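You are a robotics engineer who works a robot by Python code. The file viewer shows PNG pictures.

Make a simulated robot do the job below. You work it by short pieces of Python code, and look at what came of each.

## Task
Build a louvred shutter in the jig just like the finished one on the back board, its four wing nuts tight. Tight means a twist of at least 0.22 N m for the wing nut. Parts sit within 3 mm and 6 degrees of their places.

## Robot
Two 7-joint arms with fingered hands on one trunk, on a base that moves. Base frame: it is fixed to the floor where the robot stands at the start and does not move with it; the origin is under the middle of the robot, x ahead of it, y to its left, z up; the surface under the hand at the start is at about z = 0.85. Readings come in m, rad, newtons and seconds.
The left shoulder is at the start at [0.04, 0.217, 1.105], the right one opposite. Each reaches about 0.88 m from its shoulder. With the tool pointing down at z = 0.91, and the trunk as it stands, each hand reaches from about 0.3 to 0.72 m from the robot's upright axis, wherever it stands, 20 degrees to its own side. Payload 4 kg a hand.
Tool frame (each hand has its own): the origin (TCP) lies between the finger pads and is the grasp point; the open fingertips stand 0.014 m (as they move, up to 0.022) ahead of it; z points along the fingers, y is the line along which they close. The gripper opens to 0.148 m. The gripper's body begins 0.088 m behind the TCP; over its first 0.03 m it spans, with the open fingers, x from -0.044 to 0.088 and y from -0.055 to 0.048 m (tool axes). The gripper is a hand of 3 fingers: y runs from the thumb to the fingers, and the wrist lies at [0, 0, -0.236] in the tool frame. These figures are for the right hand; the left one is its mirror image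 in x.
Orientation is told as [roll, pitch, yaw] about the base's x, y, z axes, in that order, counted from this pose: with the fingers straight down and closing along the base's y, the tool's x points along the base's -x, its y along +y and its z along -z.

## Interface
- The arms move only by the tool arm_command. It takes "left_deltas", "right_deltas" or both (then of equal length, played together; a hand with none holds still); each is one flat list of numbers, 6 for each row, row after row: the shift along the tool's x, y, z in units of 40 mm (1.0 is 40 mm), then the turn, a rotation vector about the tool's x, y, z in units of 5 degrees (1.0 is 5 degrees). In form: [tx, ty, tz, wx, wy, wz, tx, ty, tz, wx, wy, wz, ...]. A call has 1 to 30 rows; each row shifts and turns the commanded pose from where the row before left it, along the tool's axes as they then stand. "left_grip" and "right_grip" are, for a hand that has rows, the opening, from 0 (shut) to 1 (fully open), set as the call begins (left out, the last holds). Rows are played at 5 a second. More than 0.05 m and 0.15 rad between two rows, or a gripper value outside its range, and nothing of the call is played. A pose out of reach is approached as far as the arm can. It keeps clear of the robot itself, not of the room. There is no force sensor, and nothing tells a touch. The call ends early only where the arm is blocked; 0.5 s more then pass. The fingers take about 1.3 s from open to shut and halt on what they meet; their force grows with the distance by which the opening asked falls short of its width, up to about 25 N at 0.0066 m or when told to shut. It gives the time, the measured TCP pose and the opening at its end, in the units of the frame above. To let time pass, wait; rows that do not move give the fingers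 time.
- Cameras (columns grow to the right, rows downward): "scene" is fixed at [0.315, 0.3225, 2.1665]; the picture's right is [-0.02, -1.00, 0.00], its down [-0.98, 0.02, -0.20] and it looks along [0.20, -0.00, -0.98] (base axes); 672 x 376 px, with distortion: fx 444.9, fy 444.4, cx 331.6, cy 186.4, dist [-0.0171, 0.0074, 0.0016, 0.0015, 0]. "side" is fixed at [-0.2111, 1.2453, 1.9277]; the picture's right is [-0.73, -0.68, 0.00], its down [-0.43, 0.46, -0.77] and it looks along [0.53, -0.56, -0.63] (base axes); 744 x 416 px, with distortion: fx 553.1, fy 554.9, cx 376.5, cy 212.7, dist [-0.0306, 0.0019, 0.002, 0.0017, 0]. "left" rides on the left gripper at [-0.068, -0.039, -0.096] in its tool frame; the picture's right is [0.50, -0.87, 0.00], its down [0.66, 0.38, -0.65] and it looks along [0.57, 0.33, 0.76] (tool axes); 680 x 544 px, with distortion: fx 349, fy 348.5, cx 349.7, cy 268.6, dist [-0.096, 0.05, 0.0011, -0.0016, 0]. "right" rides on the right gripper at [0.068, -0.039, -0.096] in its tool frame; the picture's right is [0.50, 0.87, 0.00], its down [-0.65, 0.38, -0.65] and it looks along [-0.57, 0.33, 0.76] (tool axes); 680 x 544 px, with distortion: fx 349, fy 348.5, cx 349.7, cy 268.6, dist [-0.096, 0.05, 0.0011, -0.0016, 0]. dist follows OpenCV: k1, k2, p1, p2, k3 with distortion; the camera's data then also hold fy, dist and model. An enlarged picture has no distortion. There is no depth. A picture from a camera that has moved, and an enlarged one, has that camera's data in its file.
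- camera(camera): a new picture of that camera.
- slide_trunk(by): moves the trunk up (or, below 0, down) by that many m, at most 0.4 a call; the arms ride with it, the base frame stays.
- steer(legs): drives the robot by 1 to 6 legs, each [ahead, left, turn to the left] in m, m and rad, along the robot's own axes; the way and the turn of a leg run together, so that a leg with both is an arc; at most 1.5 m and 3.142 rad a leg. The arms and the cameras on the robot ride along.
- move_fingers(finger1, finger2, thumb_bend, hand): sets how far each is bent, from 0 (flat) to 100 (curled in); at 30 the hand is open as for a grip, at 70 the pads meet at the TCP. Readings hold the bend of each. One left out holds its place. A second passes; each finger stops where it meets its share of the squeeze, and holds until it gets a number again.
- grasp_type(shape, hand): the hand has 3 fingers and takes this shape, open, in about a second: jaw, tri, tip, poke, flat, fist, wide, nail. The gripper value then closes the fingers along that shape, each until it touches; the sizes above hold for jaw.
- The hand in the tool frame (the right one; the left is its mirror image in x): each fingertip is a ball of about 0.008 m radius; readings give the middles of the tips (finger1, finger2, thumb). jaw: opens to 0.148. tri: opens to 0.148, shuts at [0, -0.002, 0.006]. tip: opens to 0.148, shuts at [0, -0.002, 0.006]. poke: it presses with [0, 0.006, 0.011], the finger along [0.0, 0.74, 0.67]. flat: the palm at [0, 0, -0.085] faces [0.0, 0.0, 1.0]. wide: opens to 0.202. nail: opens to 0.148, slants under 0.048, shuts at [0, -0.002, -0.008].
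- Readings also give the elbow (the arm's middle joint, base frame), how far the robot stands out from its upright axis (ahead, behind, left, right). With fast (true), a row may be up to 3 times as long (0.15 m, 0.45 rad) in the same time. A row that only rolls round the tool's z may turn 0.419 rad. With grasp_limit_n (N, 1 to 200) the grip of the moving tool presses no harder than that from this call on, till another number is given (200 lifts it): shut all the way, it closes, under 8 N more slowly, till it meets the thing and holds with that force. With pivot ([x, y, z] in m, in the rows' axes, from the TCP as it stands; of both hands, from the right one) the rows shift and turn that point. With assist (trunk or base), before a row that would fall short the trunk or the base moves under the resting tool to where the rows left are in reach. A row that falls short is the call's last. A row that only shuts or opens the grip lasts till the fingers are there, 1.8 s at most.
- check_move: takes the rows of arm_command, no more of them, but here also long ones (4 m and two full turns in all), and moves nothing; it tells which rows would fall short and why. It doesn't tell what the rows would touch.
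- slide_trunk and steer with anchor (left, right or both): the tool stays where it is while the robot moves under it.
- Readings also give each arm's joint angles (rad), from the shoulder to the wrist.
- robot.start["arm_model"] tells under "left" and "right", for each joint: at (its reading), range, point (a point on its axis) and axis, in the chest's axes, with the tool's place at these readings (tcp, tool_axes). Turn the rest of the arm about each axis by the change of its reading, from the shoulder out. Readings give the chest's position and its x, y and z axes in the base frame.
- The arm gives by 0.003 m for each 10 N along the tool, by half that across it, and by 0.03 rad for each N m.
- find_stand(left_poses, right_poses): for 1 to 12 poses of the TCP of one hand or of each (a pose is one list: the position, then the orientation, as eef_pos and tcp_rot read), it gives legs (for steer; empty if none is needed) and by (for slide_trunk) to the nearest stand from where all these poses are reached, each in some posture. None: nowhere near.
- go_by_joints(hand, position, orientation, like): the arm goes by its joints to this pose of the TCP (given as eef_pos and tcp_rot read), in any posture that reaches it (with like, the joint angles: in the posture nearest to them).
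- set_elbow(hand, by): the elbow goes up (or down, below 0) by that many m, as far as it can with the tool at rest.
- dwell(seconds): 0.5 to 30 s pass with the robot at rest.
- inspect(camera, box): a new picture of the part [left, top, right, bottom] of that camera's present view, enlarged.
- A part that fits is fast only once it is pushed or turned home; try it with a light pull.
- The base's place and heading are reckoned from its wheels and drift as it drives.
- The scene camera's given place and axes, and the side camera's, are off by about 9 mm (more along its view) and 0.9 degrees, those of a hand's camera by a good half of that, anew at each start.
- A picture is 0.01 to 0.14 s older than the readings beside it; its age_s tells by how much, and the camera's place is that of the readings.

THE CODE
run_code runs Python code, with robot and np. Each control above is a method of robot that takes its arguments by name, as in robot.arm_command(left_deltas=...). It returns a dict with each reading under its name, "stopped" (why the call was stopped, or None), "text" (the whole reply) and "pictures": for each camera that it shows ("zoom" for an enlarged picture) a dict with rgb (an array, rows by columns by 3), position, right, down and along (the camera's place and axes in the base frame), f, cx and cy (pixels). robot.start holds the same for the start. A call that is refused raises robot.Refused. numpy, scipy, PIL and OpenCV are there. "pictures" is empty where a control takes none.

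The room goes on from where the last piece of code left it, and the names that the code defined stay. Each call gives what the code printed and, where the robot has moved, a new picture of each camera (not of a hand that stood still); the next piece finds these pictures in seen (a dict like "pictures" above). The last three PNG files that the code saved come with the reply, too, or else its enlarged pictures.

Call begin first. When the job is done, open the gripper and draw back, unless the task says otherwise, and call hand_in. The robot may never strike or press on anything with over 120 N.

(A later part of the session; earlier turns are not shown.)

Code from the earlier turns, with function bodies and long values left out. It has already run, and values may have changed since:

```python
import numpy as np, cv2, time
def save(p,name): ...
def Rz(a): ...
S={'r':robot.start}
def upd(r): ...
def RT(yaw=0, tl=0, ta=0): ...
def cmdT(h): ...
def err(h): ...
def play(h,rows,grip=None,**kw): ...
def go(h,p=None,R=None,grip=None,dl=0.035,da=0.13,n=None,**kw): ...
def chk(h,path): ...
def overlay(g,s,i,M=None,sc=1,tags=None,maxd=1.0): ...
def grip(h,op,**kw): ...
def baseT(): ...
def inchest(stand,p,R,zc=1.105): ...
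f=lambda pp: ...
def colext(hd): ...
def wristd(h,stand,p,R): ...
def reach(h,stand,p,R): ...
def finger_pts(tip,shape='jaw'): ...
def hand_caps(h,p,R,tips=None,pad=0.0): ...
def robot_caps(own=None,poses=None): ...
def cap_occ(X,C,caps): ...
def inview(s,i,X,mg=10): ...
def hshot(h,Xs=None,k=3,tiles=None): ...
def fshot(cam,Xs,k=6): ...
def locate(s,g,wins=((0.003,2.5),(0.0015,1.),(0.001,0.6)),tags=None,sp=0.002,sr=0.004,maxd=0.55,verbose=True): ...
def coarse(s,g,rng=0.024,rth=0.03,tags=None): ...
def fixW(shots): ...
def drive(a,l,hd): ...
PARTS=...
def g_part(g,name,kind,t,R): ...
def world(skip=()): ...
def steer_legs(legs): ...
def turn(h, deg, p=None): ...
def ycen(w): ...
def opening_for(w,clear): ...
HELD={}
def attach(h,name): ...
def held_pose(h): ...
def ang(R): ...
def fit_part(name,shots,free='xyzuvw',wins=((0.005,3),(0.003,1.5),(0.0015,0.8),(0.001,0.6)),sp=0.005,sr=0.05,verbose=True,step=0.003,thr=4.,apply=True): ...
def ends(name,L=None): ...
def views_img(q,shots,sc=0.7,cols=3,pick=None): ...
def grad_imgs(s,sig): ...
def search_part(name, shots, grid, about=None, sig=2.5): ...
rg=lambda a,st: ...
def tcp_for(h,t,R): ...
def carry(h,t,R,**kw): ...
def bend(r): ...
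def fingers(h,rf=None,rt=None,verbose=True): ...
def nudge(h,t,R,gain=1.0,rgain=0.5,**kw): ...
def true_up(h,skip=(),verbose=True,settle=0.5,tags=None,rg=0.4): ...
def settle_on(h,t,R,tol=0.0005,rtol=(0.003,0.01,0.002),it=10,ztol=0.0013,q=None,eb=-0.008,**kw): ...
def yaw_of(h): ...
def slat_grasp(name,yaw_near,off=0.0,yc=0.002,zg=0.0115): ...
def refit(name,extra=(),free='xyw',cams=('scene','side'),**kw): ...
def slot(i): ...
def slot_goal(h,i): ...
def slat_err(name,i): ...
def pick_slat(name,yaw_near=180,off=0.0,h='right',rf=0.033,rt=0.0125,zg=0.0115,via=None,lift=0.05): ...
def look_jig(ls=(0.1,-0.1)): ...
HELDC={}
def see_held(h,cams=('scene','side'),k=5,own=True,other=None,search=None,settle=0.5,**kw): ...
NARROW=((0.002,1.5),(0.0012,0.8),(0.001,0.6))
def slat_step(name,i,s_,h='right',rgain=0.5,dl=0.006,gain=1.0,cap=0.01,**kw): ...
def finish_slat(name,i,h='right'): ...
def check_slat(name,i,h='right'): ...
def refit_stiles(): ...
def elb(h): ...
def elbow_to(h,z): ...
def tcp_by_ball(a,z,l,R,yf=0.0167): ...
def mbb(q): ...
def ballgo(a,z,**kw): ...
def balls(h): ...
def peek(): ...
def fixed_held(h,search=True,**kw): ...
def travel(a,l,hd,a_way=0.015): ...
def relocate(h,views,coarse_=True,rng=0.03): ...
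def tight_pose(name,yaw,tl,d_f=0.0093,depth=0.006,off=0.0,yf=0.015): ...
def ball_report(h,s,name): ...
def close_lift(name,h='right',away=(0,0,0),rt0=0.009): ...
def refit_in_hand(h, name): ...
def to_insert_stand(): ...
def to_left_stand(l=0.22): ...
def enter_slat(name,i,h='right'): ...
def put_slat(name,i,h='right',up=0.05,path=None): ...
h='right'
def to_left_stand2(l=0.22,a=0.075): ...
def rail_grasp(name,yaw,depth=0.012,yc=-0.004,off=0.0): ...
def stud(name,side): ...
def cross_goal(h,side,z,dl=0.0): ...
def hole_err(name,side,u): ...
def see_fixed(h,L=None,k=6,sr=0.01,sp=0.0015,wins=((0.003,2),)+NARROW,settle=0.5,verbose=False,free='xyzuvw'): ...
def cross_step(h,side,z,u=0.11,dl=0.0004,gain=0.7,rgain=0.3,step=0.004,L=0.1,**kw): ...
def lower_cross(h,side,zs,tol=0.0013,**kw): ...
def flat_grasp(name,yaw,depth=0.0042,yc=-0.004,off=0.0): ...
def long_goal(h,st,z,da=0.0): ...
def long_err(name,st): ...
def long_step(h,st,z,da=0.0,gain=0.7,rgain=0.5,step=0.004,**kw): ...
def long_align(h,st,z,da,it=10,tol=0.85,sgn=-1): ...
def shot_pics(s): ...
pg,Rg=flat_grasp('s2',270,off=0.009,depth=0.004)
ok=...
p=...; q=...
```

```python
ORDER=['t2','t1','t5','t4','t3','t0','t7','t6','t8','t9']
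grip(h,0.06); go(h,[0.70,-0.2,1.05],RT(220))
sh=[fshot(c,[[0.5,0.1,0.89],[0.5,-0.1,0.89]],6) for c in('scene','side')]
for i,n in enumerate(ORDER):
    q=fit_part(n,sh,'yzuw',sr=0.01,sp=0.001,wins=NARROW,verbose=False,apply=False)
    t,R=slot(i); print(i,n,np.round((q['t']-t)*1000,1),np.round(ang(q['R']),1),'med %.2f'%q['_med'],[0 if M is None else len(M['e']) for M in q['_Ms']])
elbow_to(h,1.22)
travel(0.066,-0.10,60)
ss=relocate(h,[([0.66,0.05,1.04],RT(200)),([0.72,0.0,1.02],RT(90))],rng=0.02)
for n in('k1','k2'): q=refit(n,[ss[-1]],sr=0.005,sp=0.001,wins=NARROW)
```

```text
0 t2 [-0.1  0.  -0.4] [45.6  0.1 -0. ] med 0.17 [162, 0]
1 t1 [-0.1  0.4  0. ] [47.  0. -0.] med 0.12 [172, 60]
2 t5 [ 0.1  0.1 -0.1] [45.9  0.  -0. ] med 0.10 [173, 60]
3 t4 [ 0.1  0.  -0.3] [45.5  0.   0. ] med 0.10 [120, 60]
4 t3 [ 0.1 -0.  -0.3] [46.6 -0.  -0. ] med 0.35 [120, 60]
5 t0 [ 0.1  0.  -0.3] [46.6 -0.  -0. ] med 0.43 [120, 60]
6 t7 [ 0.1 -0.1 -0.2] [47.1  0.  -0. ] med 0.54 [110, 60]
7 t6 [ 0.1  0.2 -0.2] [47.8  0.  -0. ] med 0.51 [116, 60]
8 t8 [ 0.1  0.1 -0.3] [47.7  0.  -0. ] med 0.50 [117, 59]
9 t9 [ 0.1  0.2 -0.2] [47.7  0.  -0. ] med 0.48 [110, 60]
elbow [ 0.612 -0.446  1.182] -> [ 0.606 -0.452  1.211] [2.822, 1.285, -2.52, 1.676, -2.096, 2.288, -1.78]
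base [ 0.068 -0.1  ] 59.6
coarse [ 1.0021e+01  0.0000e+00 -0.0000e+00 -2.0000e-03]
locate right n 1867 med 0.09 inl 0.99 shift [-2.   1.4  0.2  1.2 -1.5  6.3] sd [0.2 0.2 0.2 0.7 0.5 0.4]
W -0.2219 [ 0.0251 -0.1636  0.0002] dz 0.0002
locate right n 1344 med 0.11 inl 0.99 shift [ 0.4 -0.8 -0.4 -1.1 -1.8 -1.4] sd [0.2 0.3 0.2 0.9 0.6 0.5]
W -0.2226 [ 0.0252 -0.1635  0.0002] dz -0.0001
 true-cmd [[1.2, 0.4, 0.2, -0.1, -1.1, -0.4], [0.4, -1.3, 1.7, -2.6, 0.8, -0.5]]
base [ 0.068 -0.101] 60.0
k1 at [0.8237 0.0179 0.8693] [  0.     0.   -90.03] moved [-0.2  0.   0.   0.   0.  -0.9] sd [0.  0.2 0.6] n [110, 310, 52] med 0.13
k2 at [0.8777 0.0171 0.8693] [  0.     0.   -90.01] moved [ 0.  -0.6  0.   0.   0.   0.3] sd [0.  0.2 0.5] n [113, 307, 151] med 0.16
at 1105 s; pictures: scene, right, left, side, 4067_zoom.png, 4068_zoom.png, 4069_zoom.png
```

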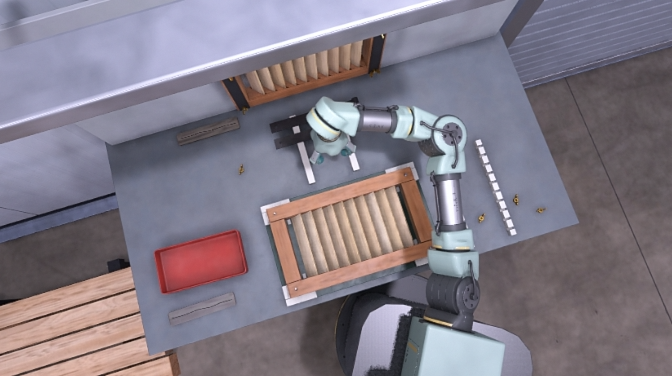

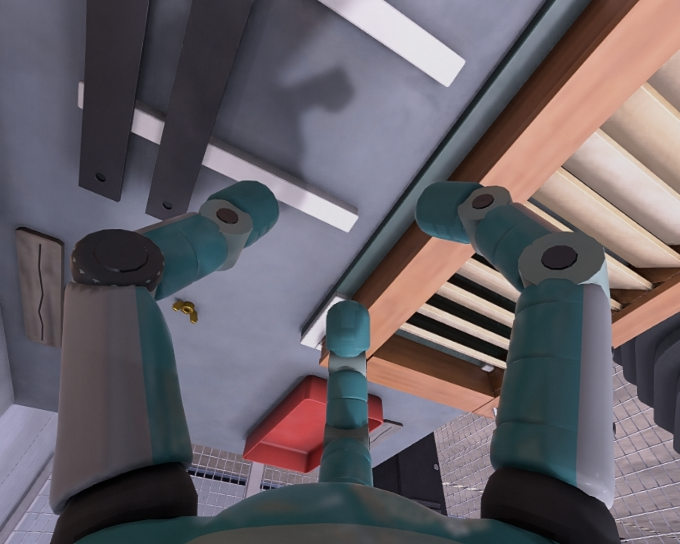

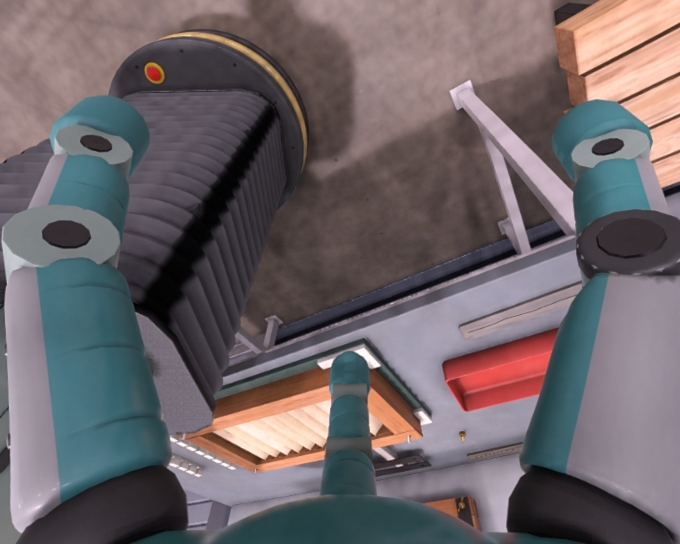

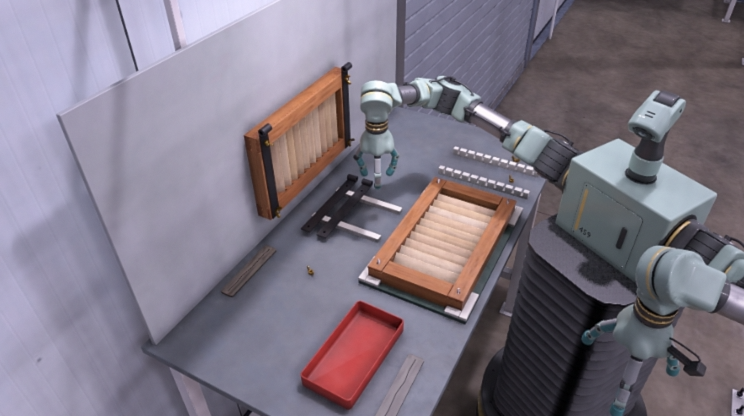

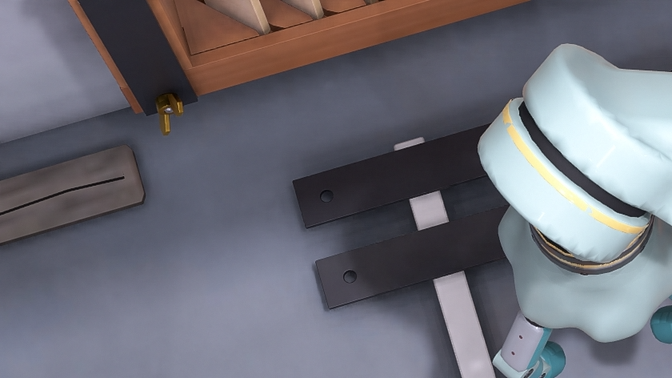

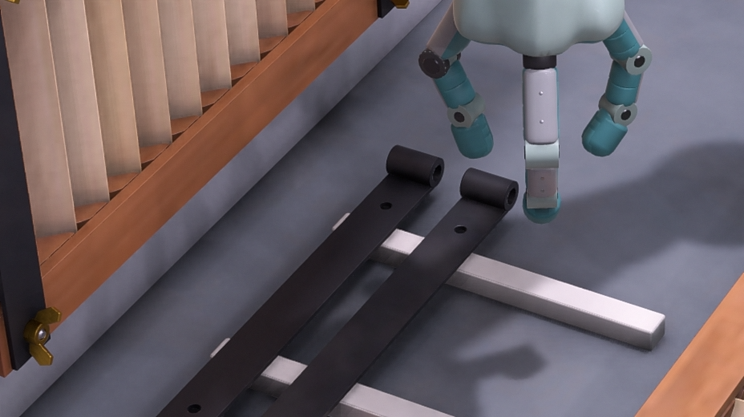

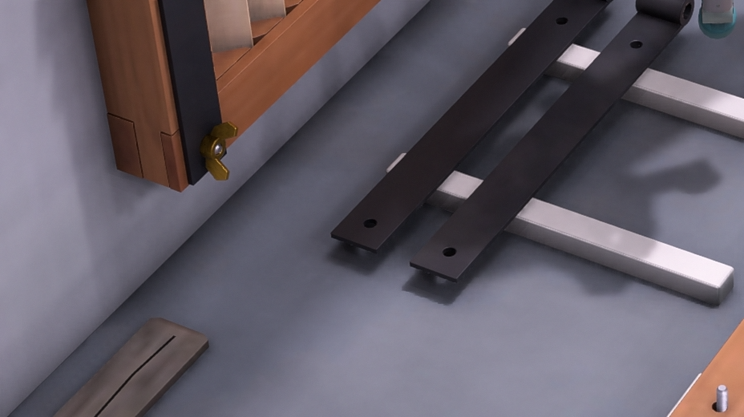

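```python
fingers(h,0.046,0.031)
pg,Rg=flat_grasp('k1',90,off=0.027,depth=0.002)
c=chk(h,[(pg+[0,0,0.1],Rg),(pg,Rg)]); print(pg,c)
go(h,pg+[-0.02,0,0.1],Rg); print(elb(h))
go(h,pg+[0,0,0.04],Rg); s=true_up(h); print(elb(h),S['r'][h+'_joint angles']); ball_report(h,s,'k1')
go(h,pg+[0,0,0.018],Rg,dl=0.01); s=true_up(h); ball_report(h,s,'k1')
go(h,pg+[0,0,0.009],Rg,dl=0.005); s=true_up(h); ball_report(h,s,'k1')
go(h,pg,Rg,dl=0.004); s=true_up(h); ball_report(h,s,'k1')
a=fshot('side',[pg],6); save(a.pics[0],'a.png')
```

```text
tips [[39.5, 22.5, 5.0], [-40.9, 23.6, 6.0], [0.7, -32.2, 6.4]] [50.0, 49.0, 57.0]
[ 0.81966398 -0.00908964  0.8733    ] every row is in reach
right fingertips at the last pose, as now bent (base frame): [[0.726, 0.283, 0.867], [0.707, 0.361, 0.867], [0.771, 0.334, 0.867]]
[ 0.63  -0.234  1.162]
true-cmd [-2.  -1.   1.   3.7 -4.2 -2.1] n 416 med 0.24 inl 0.85
[ 0.636 -0.227  1.14 ] [1.892, 1.265, -1.869, 1.216, -2.124, 1.957, 0.349]
balls in k1 [[67.4, -28.5, 39.8], [-13.0, -29.5, 39.1], [28.8, 26.2, 38.8]]
true-cmd [ 1.5  0.1 -0.7  2.8 -4.5 -1.7] n 268 med 0.28 inl 0.85
balls in k1 [[66.3, -25.1, 16.1], [-14.1, -26.0, 15.3], [27.6, 29.7, 15.0]]
true-cmd [-0.2  0.3  0.6  2.1 -4.8 -1.1] n 247 med 0.17 inl 0.89
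balls in k1 [[66.1, -26.8, 8.4], [-14.3, -27.8, 7.6], [27.4, 28.0, 7.3]]
true-cmd [-0.1 -0.5 -0.3 -2.8  7.  -2. ] n 220 med 0.18 inl 0.84
balls in k1 [[66.9, -26.8, -1.1], [-13.5, -27.7, -2.3], [28.2, 28.0, -3.0]]
at 1113 s; pictures: scene, right, side, a.png
```

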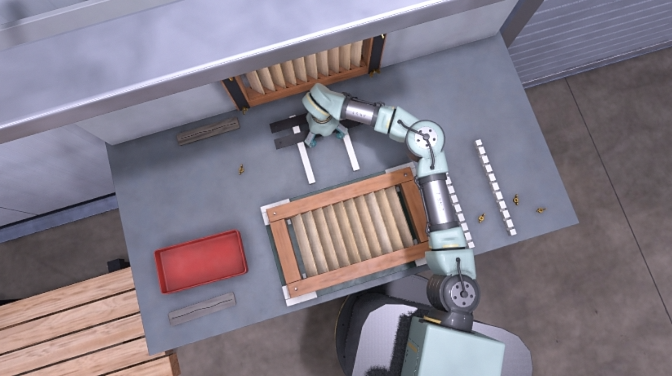

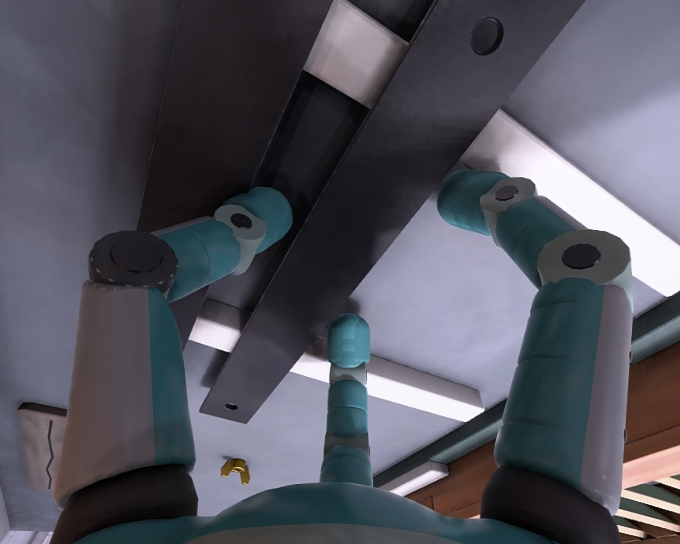

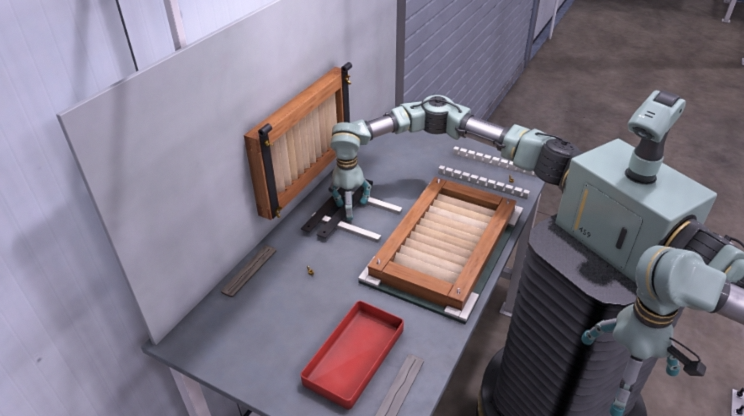

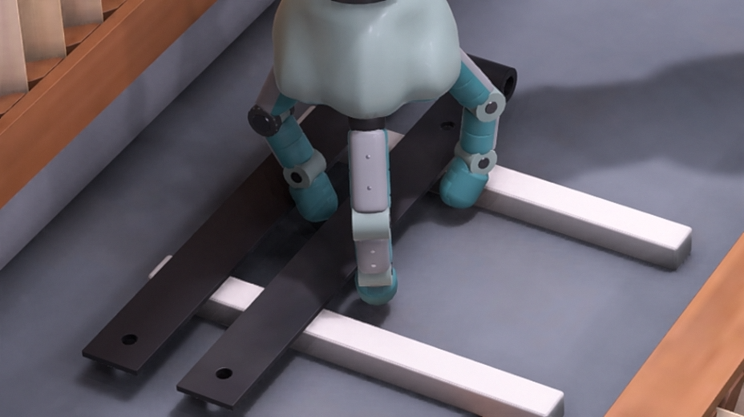

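```python
fingers(h,0.040,0.028); fingers(h,0.028,0.022); upd(robot.dwell(seconds=0.7))
attach(h,'k1'); HELDC[h]=None
p,R=cmdT(h); go(h,p+[0,0,0.006],dl=0.002); go(h,p+[0,0,0.012],dl=0.004)
q=see_held(h,sr=0.05,sp=0.002,search=dict(x=rg(0.003,0.001),z=rg(0.003,0.001),w=rg(0.02,0.01),u=rg(0.03,0.01)))
print(np.round(HELD[h][1]*1000,1),ang(HELD[h][2]), S['r']['right_fingertips'])
q=see_held(h,sr=0.03,sp=0.002,settle=4); print(np.round(HELD[h][1]*1000,1),ang(HELD[h][2]), S['r']['right_fingertips'])
save(views_img(q,q['shots'],0.8,2,[0,1,2,3,8]),'b.png')
```

```text
tips [[36.7, 20.8, 4.9], [-35.9, 20.7, 6.2], [-0.3, -28.8, 5.7]] [52.0, 52.0, 59.0]
tips [[23.7, 12.7, 6.2], [-19.0, 11.0, 5.8], [0.1, -24.3, 6.9]] [60.0, 63.0, 62.0]
search 8.7 [  2.   0.  -3.  20.   0. -20.]
k1 at [0.8293 0.0186 0.8689] [  0.4   -0.   -93.81] moved [  3.6   0.7  -9.4 -20.3  -6.3 -45.9] sd [0.  0.2 0.1 0.9 6.6 0.4] n [101, 165, 77] med 0.10
[-28.2  -9.8  16. ] [-1.7944e+02 -7.0000e-02  3.7300e+00] [[0.0239, 0.0137, 0.0051], [-0.0191, 0.0124, 0.0052], [0.0, -0.0204, 0.0054]]
k1 at [0.8302 0.0241 0.8689] [ 4.500e-01  6.000e-02 -9.332e+01] moved [ 0.5  5.5  0.1  1.  -0.2  8.8] sd [0.  0.1 0.1 0.9 6.2 0.4] n [123, 168, 102] med 0.15
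[-33.7 -10.7  16. ] [-1.7939e+02 -1.3000e-01  3.2400e+00] [[0.0251, 0.0143, 0.006], [-0.0184, 0.0097, 0.005], [0.0, -0.0228, 0.0053]]
at 1122 s; pictures: scene, right, side, b.png
```

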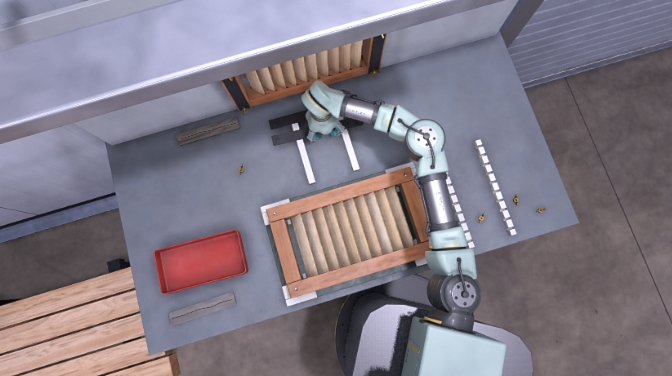

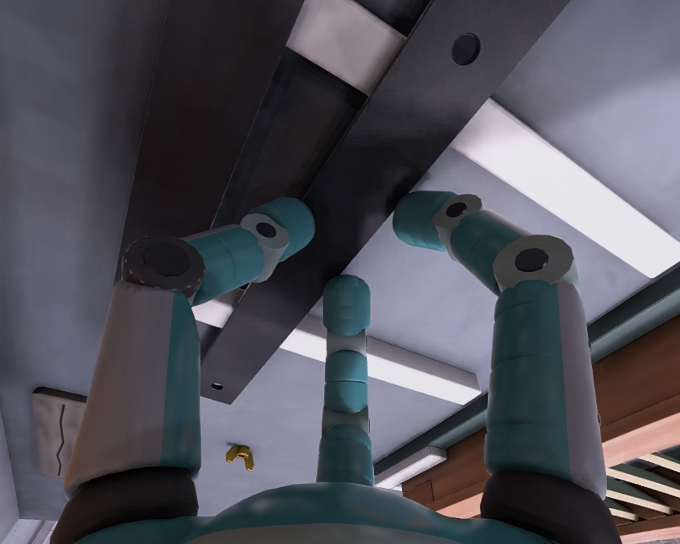

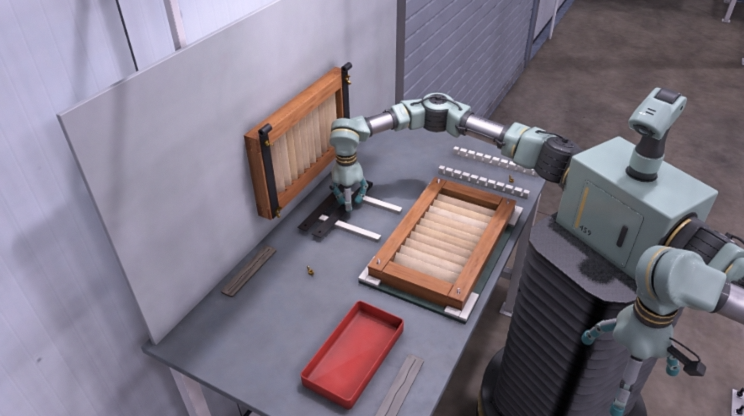

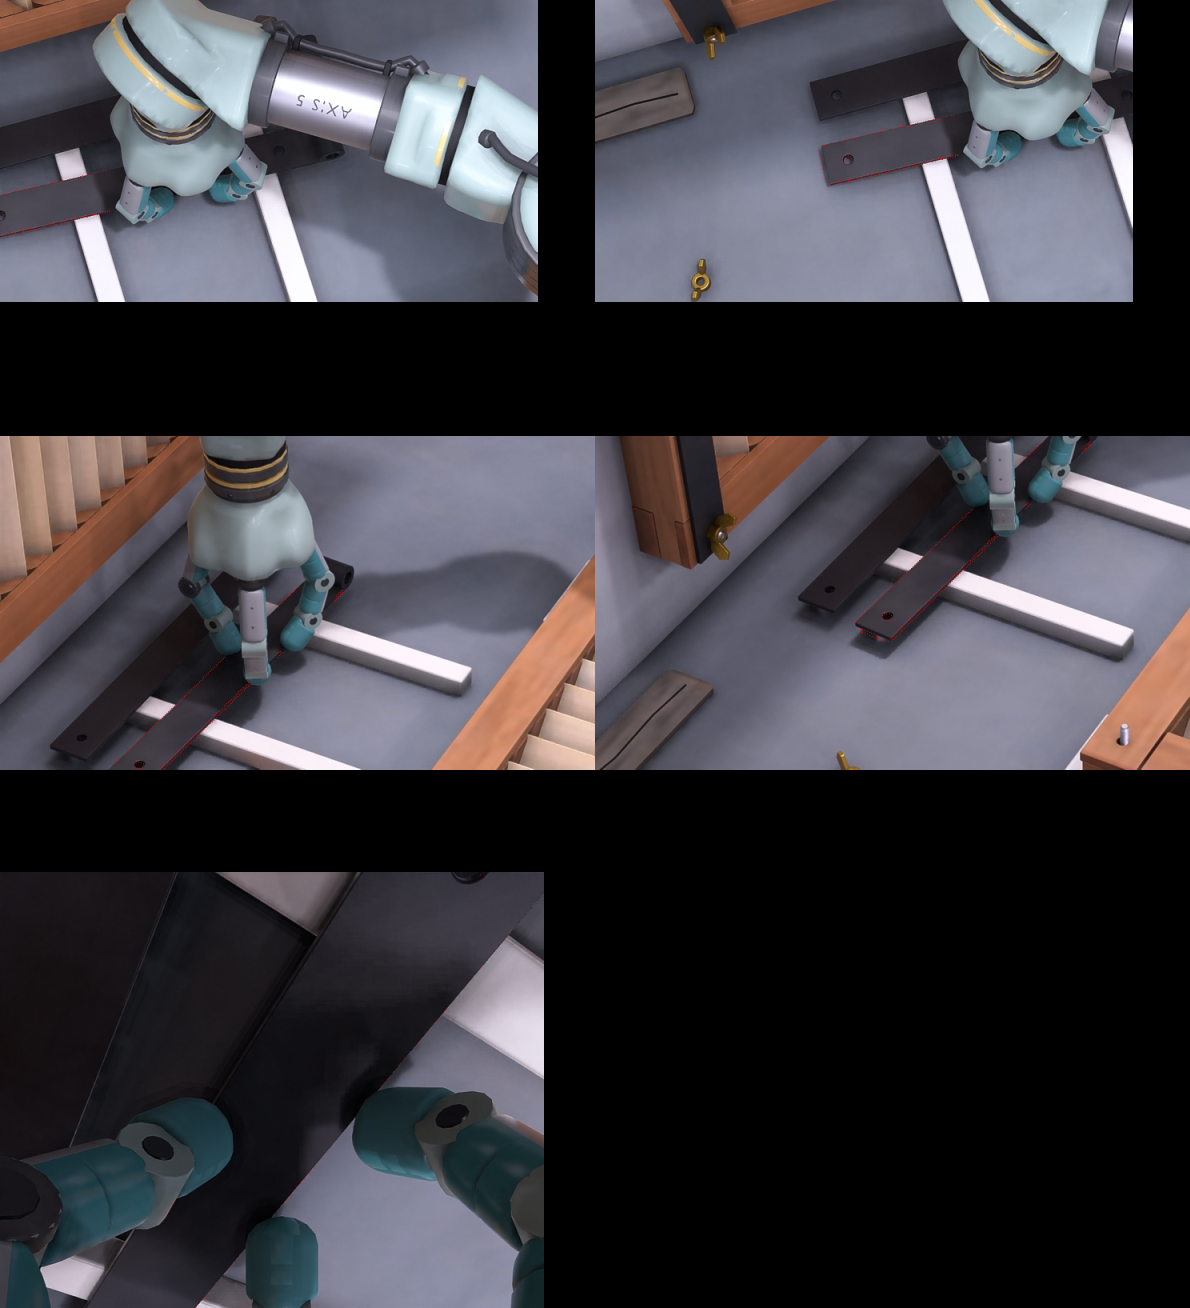

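```python
del HELD[h]; HELDC[h]=None
p,R=cmdT(h); go(h,p+[0,0,0.02],dl=0.01); grip(h,0.06); go(h,[0.74,0.0,1.0],RT(90))
s=true_up(h,skip=('k1','k2'))
k,t,R=PARTS['k1']; PARTS['k1']=(k,np.r_[t[:2],0.8693],Rz(np.radians(-93.3)))
for n in('k1','k2'):
    sh=[fshot(c,ends(n),5) for c in('scene','side')]+[s]
    search_part(n,sh,dict(x=rg(0.003,0.001),y=rg(0.006,0.001),w=rg(0.02,0.005)))
    q=fit_part(n,sh,'xyw',sr=0.01,sp=0.002,wins=NARROW)
sh=fshot('side',[[0.85,0,0.87]],5); save(overlay(world(),sh,0),'a.png')
```

```text
true-cmd [ 1.5  2.   0.7  0.7  0.1 -1.9] n 752 med 0.11 inl 0.98
search 10.0 [ 0. -1.  0.  0.  0.  0.]
k1 at [0.83   0.023  0.8693] [  0.     0.   -93.32] moved [-0.2 -0.1  0.   0.   0.  -0.4] sd [0.  0.2 0.6] n [112, 275, 49] med 0.15
search 4.9 [  2.   1.   0.   0.   0. -20.]
k2 at [0.8793 0.0163 0.8693] [  0.     0.   -91.38] moved [-0.3 -1.8  0.   0.   0.  -3.8] sd [0.2 0.2 2. ] n [31, 120, 15] med 0.27
at 1126 s; pictures: scene, right, side, a.png
```

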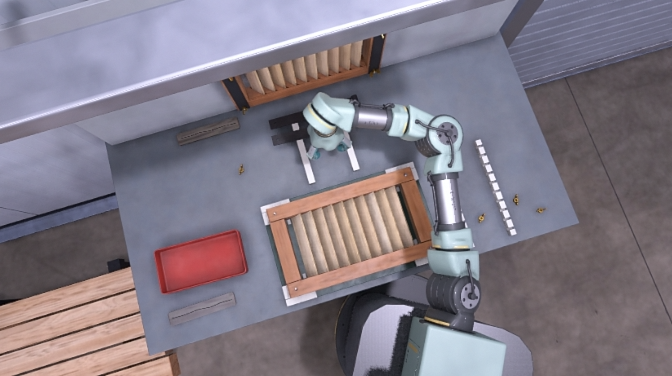

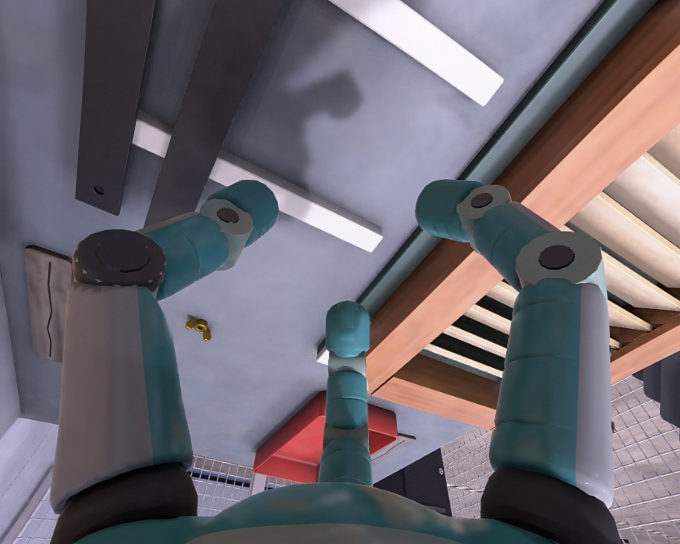

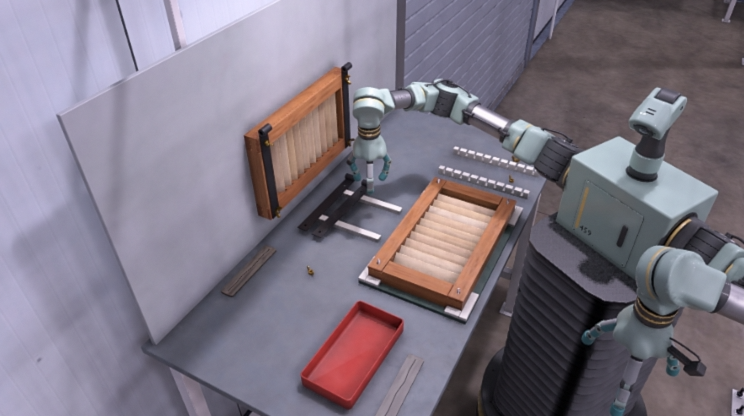

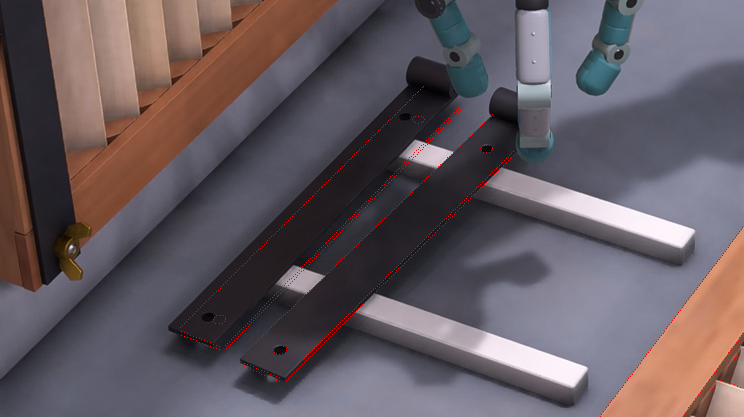

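```python
n='k2'; sh=[fshot(c,ends(n),5) for c in('scene','side')]+[s]
search_part(n,sh,dict(x=np.arange(0,0.0161,0.001),y=rg(0.006,0.002),w=rg(0.03,0.005)))
q=fit_part(n,sh,'xyw',sr=0.01,sp=0.002,wins=NARROW)
sh=fshot('side',[[0.85,0,0.87]],5); save(overlay(world(),sh,0),'a.png')
```

```text
search 11.2 [ 8.  2.  0.  0.  0. 10.]
k2 at [0.8876 0.0172 0.8693] [  0.     0.   -90.91] moved [ 0.3 -1.1  0.   0.   0.  -1.9] sd [0.  0.2 0.6] n [109, 309, 147] med 0.28
at 1126 s; pictures: a.png
```

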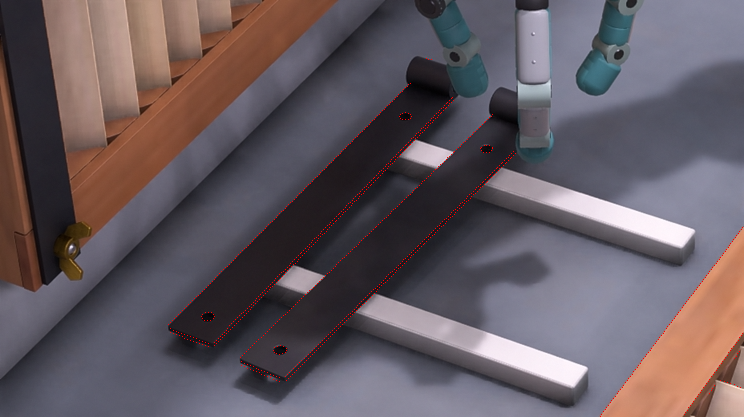

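```python
r=play(h,[[0]*6],grasp_limit_n=8); print([l for l in r['text'].split('\n') if 'limit' in l or 'grasp' in l])
fingers(h,0.036,0.035)
pg,Rg=flat_grasp('k1',90,off=0.040,depth=0.0048,yc=-0.0085)
c=chk(h,[(pg+[0,0,0.1],Rg),(pg,Rg)]); print(pg,c)
go(h,pg+[0,0,0.04],Rg); s=true_up(h); ball_report(h,s,'k1')
go(h,pg+[0,0,0.02],Rg,dl=0.01); s=true_up(h); ball_report(h,s,'k1')
go(h,pg+[0,0,0.012],Rg,dl=0.005); s=true_up(h); ball_report(h,s,'k1')
go(h,pg,Rg,dl=0.004); s=true_up(h); ball_report(h,s,'k1')
a=fshot('side',[pg],6); save(a.pics[0],'a.png')
```

```text
[]
tips [[32.8, 19.3, 6.2], [-32.5, 18.7, 5.3], [0.5, -35.9, 5.6]] [54.0, 54.0, 56.0]
[ 0.81918109 -0.01642487  0.8705    ] every row is in reach
right fingertips at the last pose, as now bent (base frame): [[0.727, 0.283, 0.862], [0.716, 0.348, 0.863], [0.776, 0.325, 0.862]]
true-cmd [-0.4 -1.3 -2.   3.2 -1.9  3.7] n 396 med 0.24 inl 0.84
balls in k1 [[74.2, -28.0, 32.8], [8.9, -27.6, 33.9], [41.7, 27.1, 33.6]]
true-cmd [-1.   0.5  1.1  1.4  1.1  2.7] n 294 med 0.23 inl 0.86
balls in k1 [[72.4, -28.7, 16.1], [7.1, -28.3, 17.1], [39.9, 26.4, 16.6]]
true-cmd [ 0.2 -0.8 -0.4  1.8  0.8  2.5] n 256 med 0.19 inl 0.89
balls in k1 [[73.6, -27.5, 6.6], [8.3, -27.1, 7.6], [41.1, 27.6, 7.2]]
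true-cmd [ 0.1 -0.3  0.7  2.   1.2  2.6] n 218 med 0.18 inl 0.85
balls in k1 [[73.2, -27.6, -4.4], [7.9, -27.1, -3.4], [40.7, 27.5, -3.8]]
at 1133 s; pictures: scene, right, side, a.png
```

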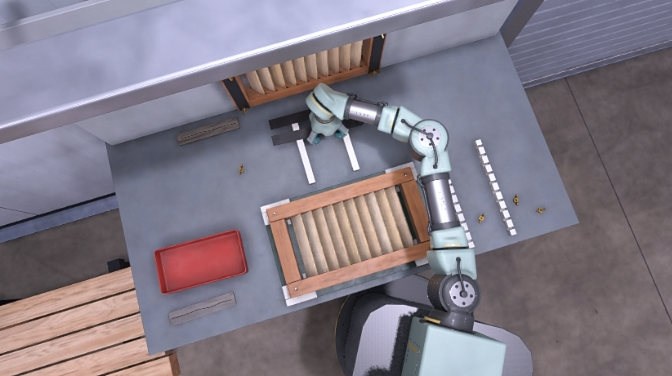

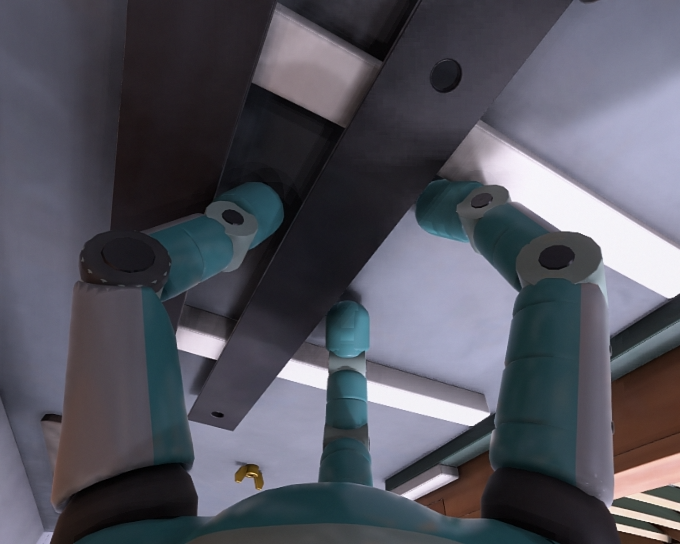

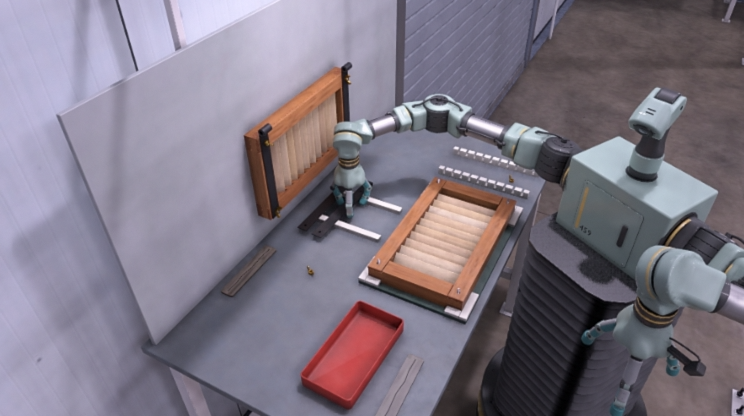

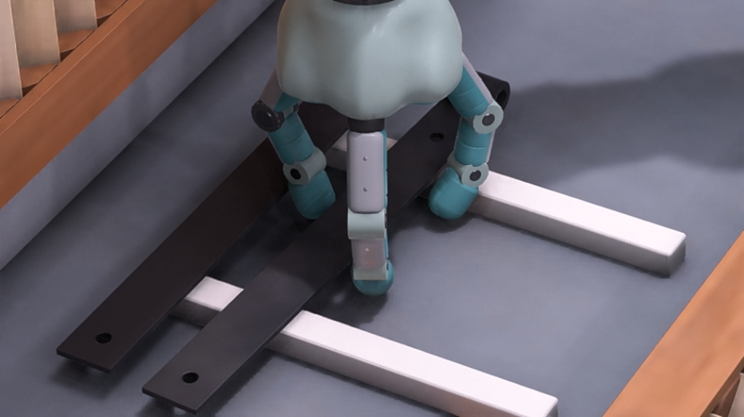

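```python
go(h,pg,Rg,dl=0.004)
for rt in (0.030,0.027,0.024):
    fingers(h,None,rt); upd(robot.dwell(seconds=0.5)); print('   ',np.round(np.array(S['r']['right_fingertips'])*1000,1).tolist(), np.round(err(h)[0]*1000,1))
s=hshot(h); locate(s,world(('k1',)),wins=NARROW,sp=0.0008,sr=0.0012,verbose=False)
sh=[fshot(c,ends('k1'),5) for c in('scene','side')]+[s]
search_part('k1',sh,dict(x=rg(0.005,0.001),z=np.arange(0,0.006,0.001),w=rg(0.02,0.01)))
q=fit_part('k1',sh,sr=0.05,sp=0.002,wins=NARROW); ball_report(h,s,'k1')
a=fshot('side',[pg],6); save(a.pics[0],'a.png')
```

```text
tips [[32.8, 19.3, 6.2], [-32.5, 18.7, 5.3], [-0.1, -31.6, 4.9]] [54.0, 54.0, 58.0]
    [[32.8, 19.3, 6.2], [-32.5, 18.7, 5.3], [-0.1, -31.6, 4.9]] [-0.2  1.9 -0.8]
tips [[33.0, 17.8, 5.2], [-32.5, 18.7, 5.3], [0.3, -30.6, 5.0]] [54.0, 54.0, 57.0]
    [[32.0, 18.8, 6.1], [-32.5, 18.7, 5.3], [0.0, -28.4, 5.9]] [-0.3  1.8 -0.8]
tips [[34.1, 17.9, 4.4], [-31.7, 18.1, 5.5], [0.4, -26.7, 5.2]] [54.0, 54.0, 60.0]
    [[34.1, 17.9, 4.4], [-31.7, 18.1, 5.5], [0.4, -26.7, 5.2]] [-0.2  2.4 -2.1]
search 13.0 [-5.  0.  0.  0.  0.  0.]
k1 at [0.8251 0.0247 0.8692] [ 6.10e-01 -2.00e-02 -9.35e+01] moved [  0.2   1.7  -0.1  -1.  -10.7  -3.1] sd [0.  0.1 0.1 0.8 4.5 0.4] n [124, 158, 136] med 0.16
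balls in k1 [[73.8, -21.1, -3.8], [8.0, -21.6, -4.8], [40.0, 23.3, -5.2]]
at 1139 s; pictures: scene, right, side, a.png
```

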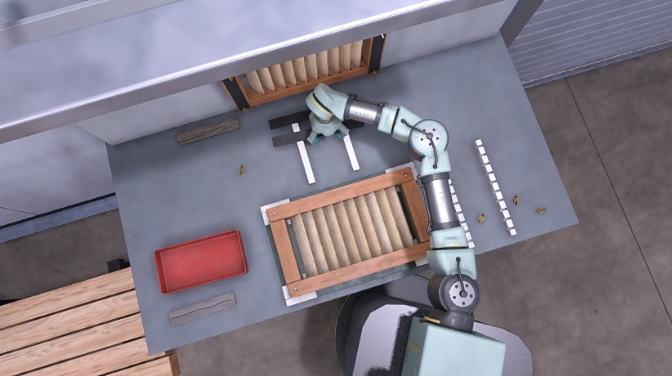

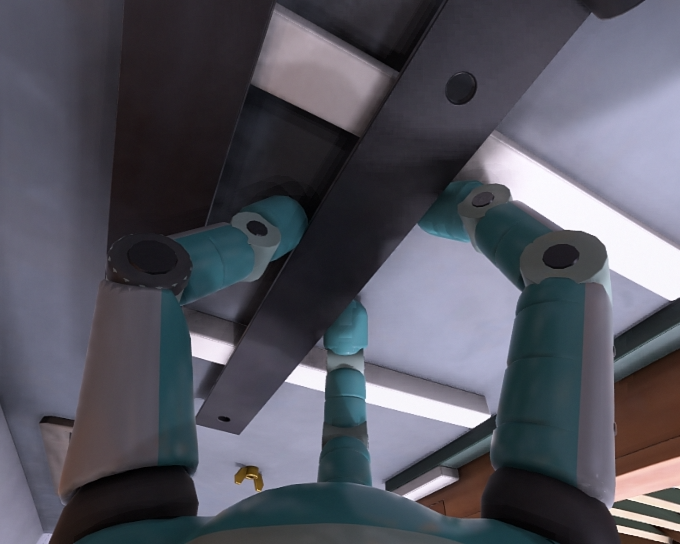

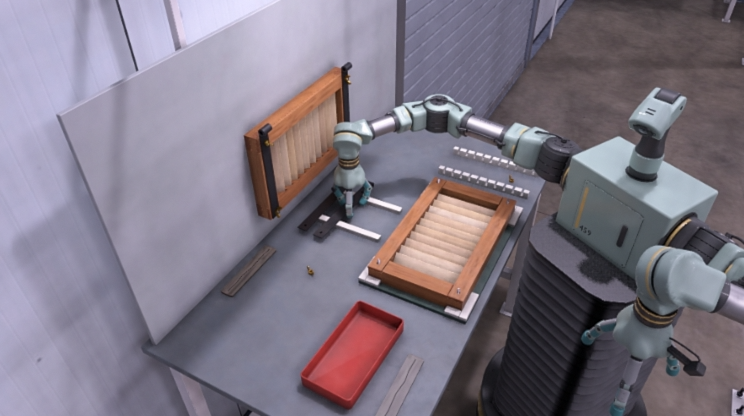

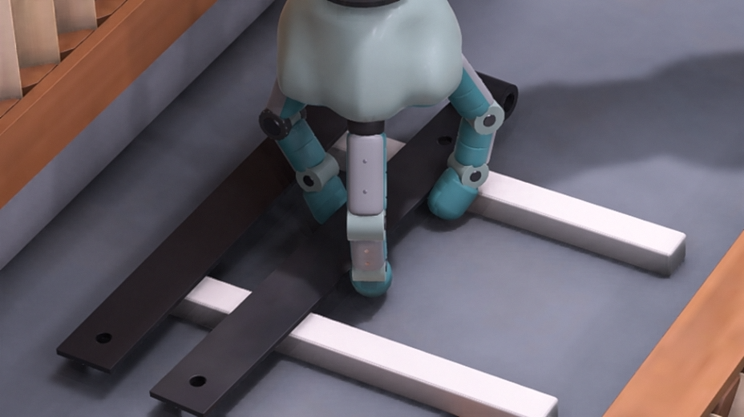

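```python
attach(h,'k1'); HELDC[h]=None
p,R=cmdT(h); go(h,p+[0,0,0.006],dl=0.002); go(h,p+[-0.003,0,0.012],dl=0.003)
q=see_held(h,sr=0.05,sp=0.002,search=dict(z=np.arange(-0.012,0.003,0.001),u=rg(0.04,0.02)))
print(np.round(HELD[h][1]*1000,1),ang(HELD[h][2]), S['r']['right_fingertips']); ball_report(h,q['own'],'k1')
q=see_held(h,sr=0.03,sp=0.002,settle=4); print(np.round(HELD[h][1]*1000,1),ang(HELD[h][2]), S['r']['right_fingertips']); ball_report(h,q['own'],'k1')
save(views_img(q,q['shots'],0.8,2,[0,1,2,3,8]),'b.png')
```

```text
search 11.6 [  0.   0. -11. -20.   0.   0.]
k1 at [0.823  0.025  0.8689] [ 2.800e-01  7.000e-02 -9.277e+01] moved [ 0.8  0.3 -1.3 21.9  5.9 12.7] sd [0.  0.1 0.1 0.8 5.7 0.4] n [127, 166, 113] med 0.12
[-41.8  -4.4  13.6] [-1.7972e+02 -7.0000e-02 -5.5000e-01] [[0.0328, 0.0194, 0.0062], [-0.0327, 0.0191, 0.0053], [0.0001, -0.0312, 0.0079]]
balls in k1 [[73.1, -24.5, 7.0], [7.6, -23.8, 7.9], [40.7, 26.2, 4.9]]
k1 at [0.8217 0.0251 0.869 ] [ 2.700e-01  4.000e-02 -9.338e+01] moved [ -1.    0.   -0.4  -1.1   0.5 -10.8] sd [0.  0.1 0.1 0.8 5.5 0.4] n [129, 174, 112] med 0.12
[-41.7  -3.1  13.5] [-1.7973e+02 -4.0000e-02  6.0000e-02] [[0.0328, 0.0194, 0.0062], [-0.0327, 0.0191, 0.0053], [-0.0003, -0.0254, 0.0058]]
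balls in k1 [[73.4, -22.7, 7.3], [7.9, -22.7, 8.3], [40.0, 21.9, 7.4]]
at 1146 s; pictures: scene, right, side, b.png
```

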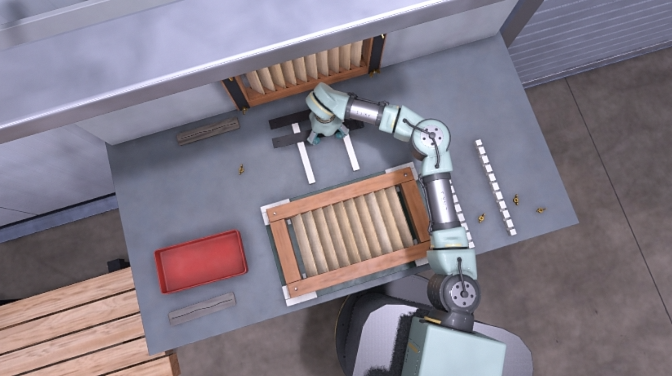

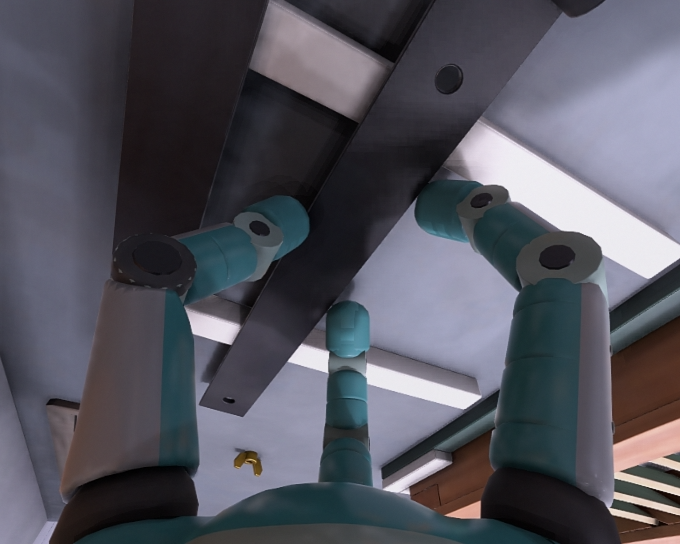

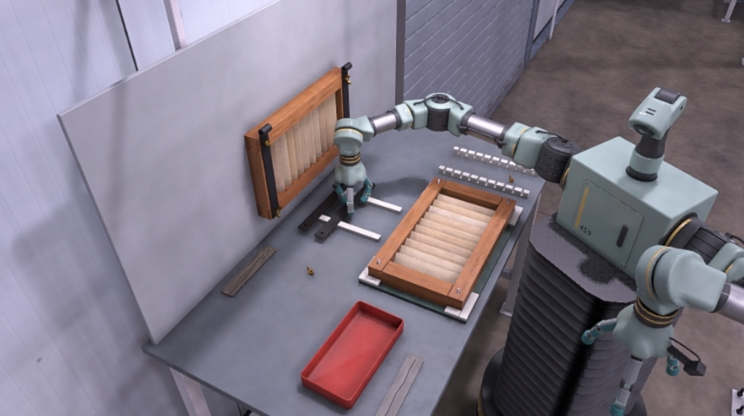

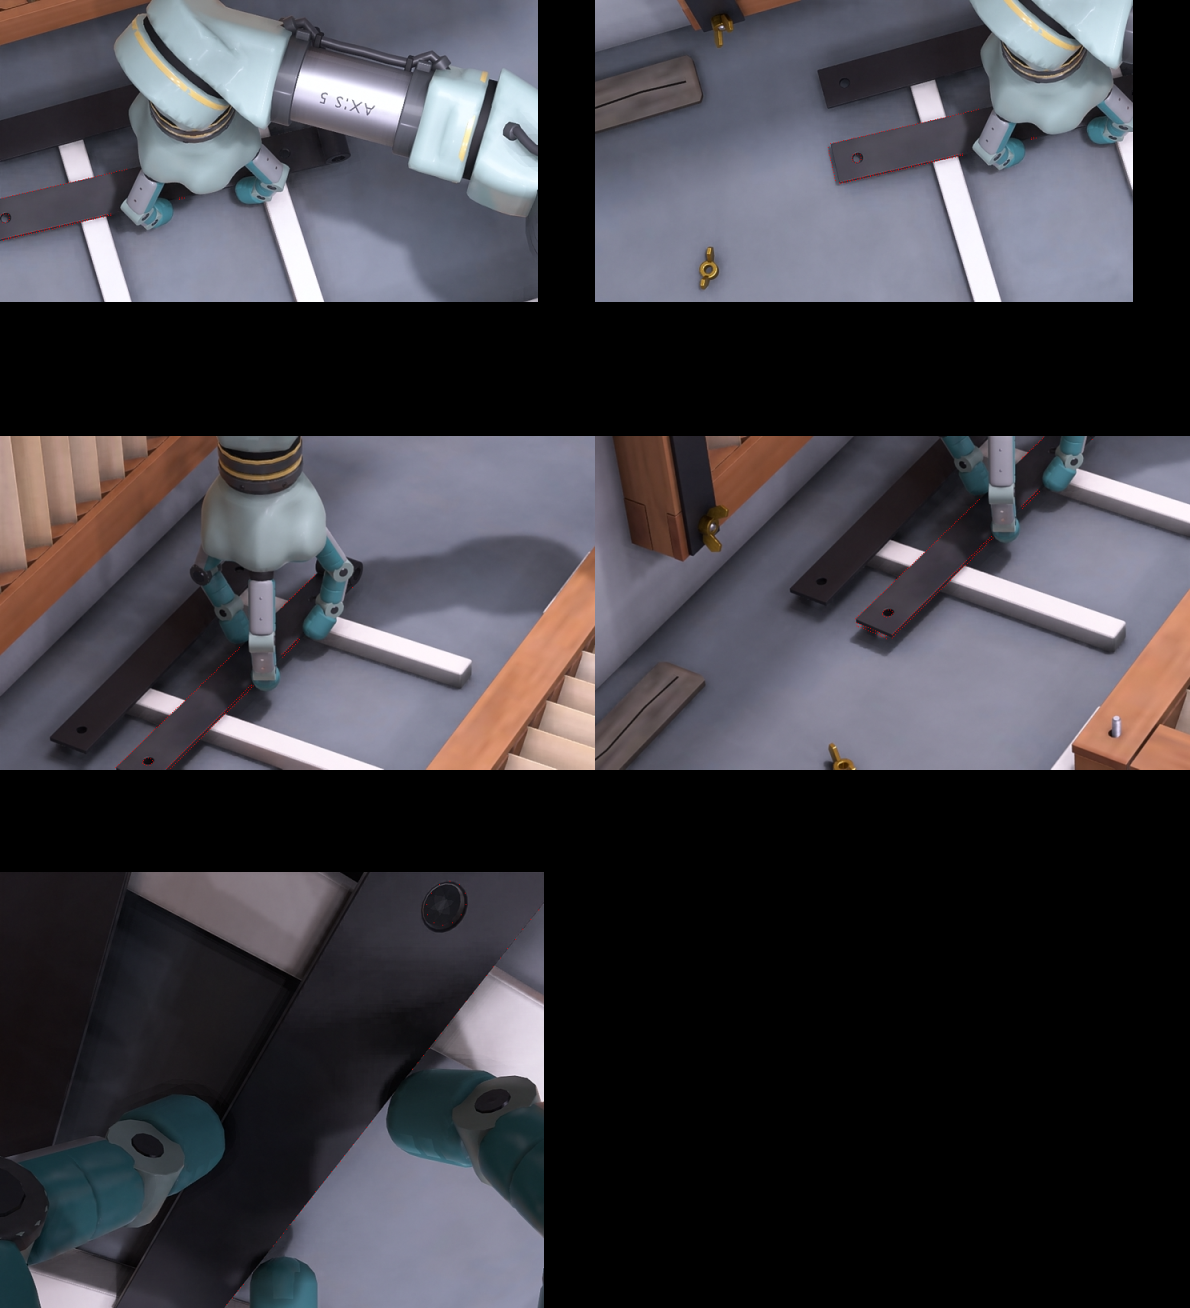

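```python
del HELD[h]; HELDC[h]=None
k,t,R=PARTS['k1']; PARTS['k1']=(k,np.r_[t[:2],0.8693],Rz(np.radians(ang(R)[2])))
fingers(h,None,0.036); play(h,[[0]*6],grasp_limit_n=14)
pg,Rg=flat_grasp('k1',90,off=0.041,depth=0.0056,yc=-0.007)
go(h,pg+[0,0,0.014],Rg,dl=0.005); s=true_up(h); ball_report(h,s,'k1')
go(h,pg,Rg,dl=0.004); s=true_up(h); ball_report(h,s,'k1'); go(h,pg,Rg,dl=0.004)
for rt in (0.027,0.0235,0.0205):
    fingers(h,None,rt); upd(robot.dwell(seconds=1)); print('   ',np.round(np.array(S['r']['right_fingertips'])*1000,1).tolist(), np.round(err(h)[0]*1000,1))
s=hshot(h); locate(s,world(('k1',)),wins=NARROW,sp=0.0008,sr=0.0012,verbose=False)
sh=[fshot(c,ends('k1'),5) for c in('scene','side')]+[s]
search_part('k1',sh,dict(x=rg(0.006,0.001),z=np.arange(0,0.006,0.001),w=rg(0.02,0.01)))
q=fit_part('k1',sh,sr=0.05,sp=0.002,wins=NARROW); ball_report(h,s,'k1')
a=fshot('side',[pg],6); save(a.pics[0],'a.png')
```

```text
tips [[32.8, 19.4, 6.2], [-32.7, 19.1, 5.3], [0.0, -37.2, 5.8]] [54.0, 54.0, 54.0]
true-cmd [-0.5  0.6  0.   2.3  1.3  3.8] n 275 med 0.20 inl 0.86
balls in k1 [[73.3, -26.8, 8.2], [7.8, -26.7, 9.2], [39.8, 30.4, 8.4]]
true-cmd [-0.1  0.3 -0.1 -6.2 -2.2 -3.1] n 235 med 0.22 inl 0.86
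balls in k1 [[73.5, -26.6, -5.7], [8.0, -26.1, -5.2], [40.3, 30.8, -5.6]]
tips [[32.3, 19.0, 5.4], [-32.7, 19.1, 5.3], [-0.4, -27.5, 5.0]] [54.0, 54.0, 58.0]
    [[32.3, 19.0, 5.4], [-32.7, 19.1, 5.3], [0.0, -29.0, 5.6]] [-0.1  0.9 -1. ]
tips [[32.5, 18.0, 5.9], [-31.9, 19.3, 5.9], [0.0, -25.4, 6.1]] [54.0, 54.0, 61.0]
    [[32.9, 17.1, 6.6], [-31.7, 18.2, 6.0], [0.0, -25.4, 6.1]] [-0.2  0.9 -1.4]
tips [[31.7, 17.6, 6.4], [-32.2, 16.9, 5.5], [-0.6, -24.4, 4.7]] [55.0, 55.0, 60.0]
    [[32.5, 18.0, 5.6], [-32.2, 16.9, 5.5], [-0.3, -22.3, 4.9]] [-0.3  0.9 -1. ]
search 12.9 [ -4.   0.   1.   0.   0. -10.]
k1 at [0.8179 0.0253 0.8701] [  2.87  -0.24 -94.18] moved [  0.2   0.2  -0.2  -7.8 -49.6  -3.9] sd [0.  0.1 0.1 0.8 4.4 0.4] n [125, 167, 155] med 0.21
balls in k1 [[72.8, -20.5, -6.1], [8.1, -20.0, -6.0], [39.6, 19.5, -7.5]]
at 1158 s; pictures: scene, right, side, a.png
```

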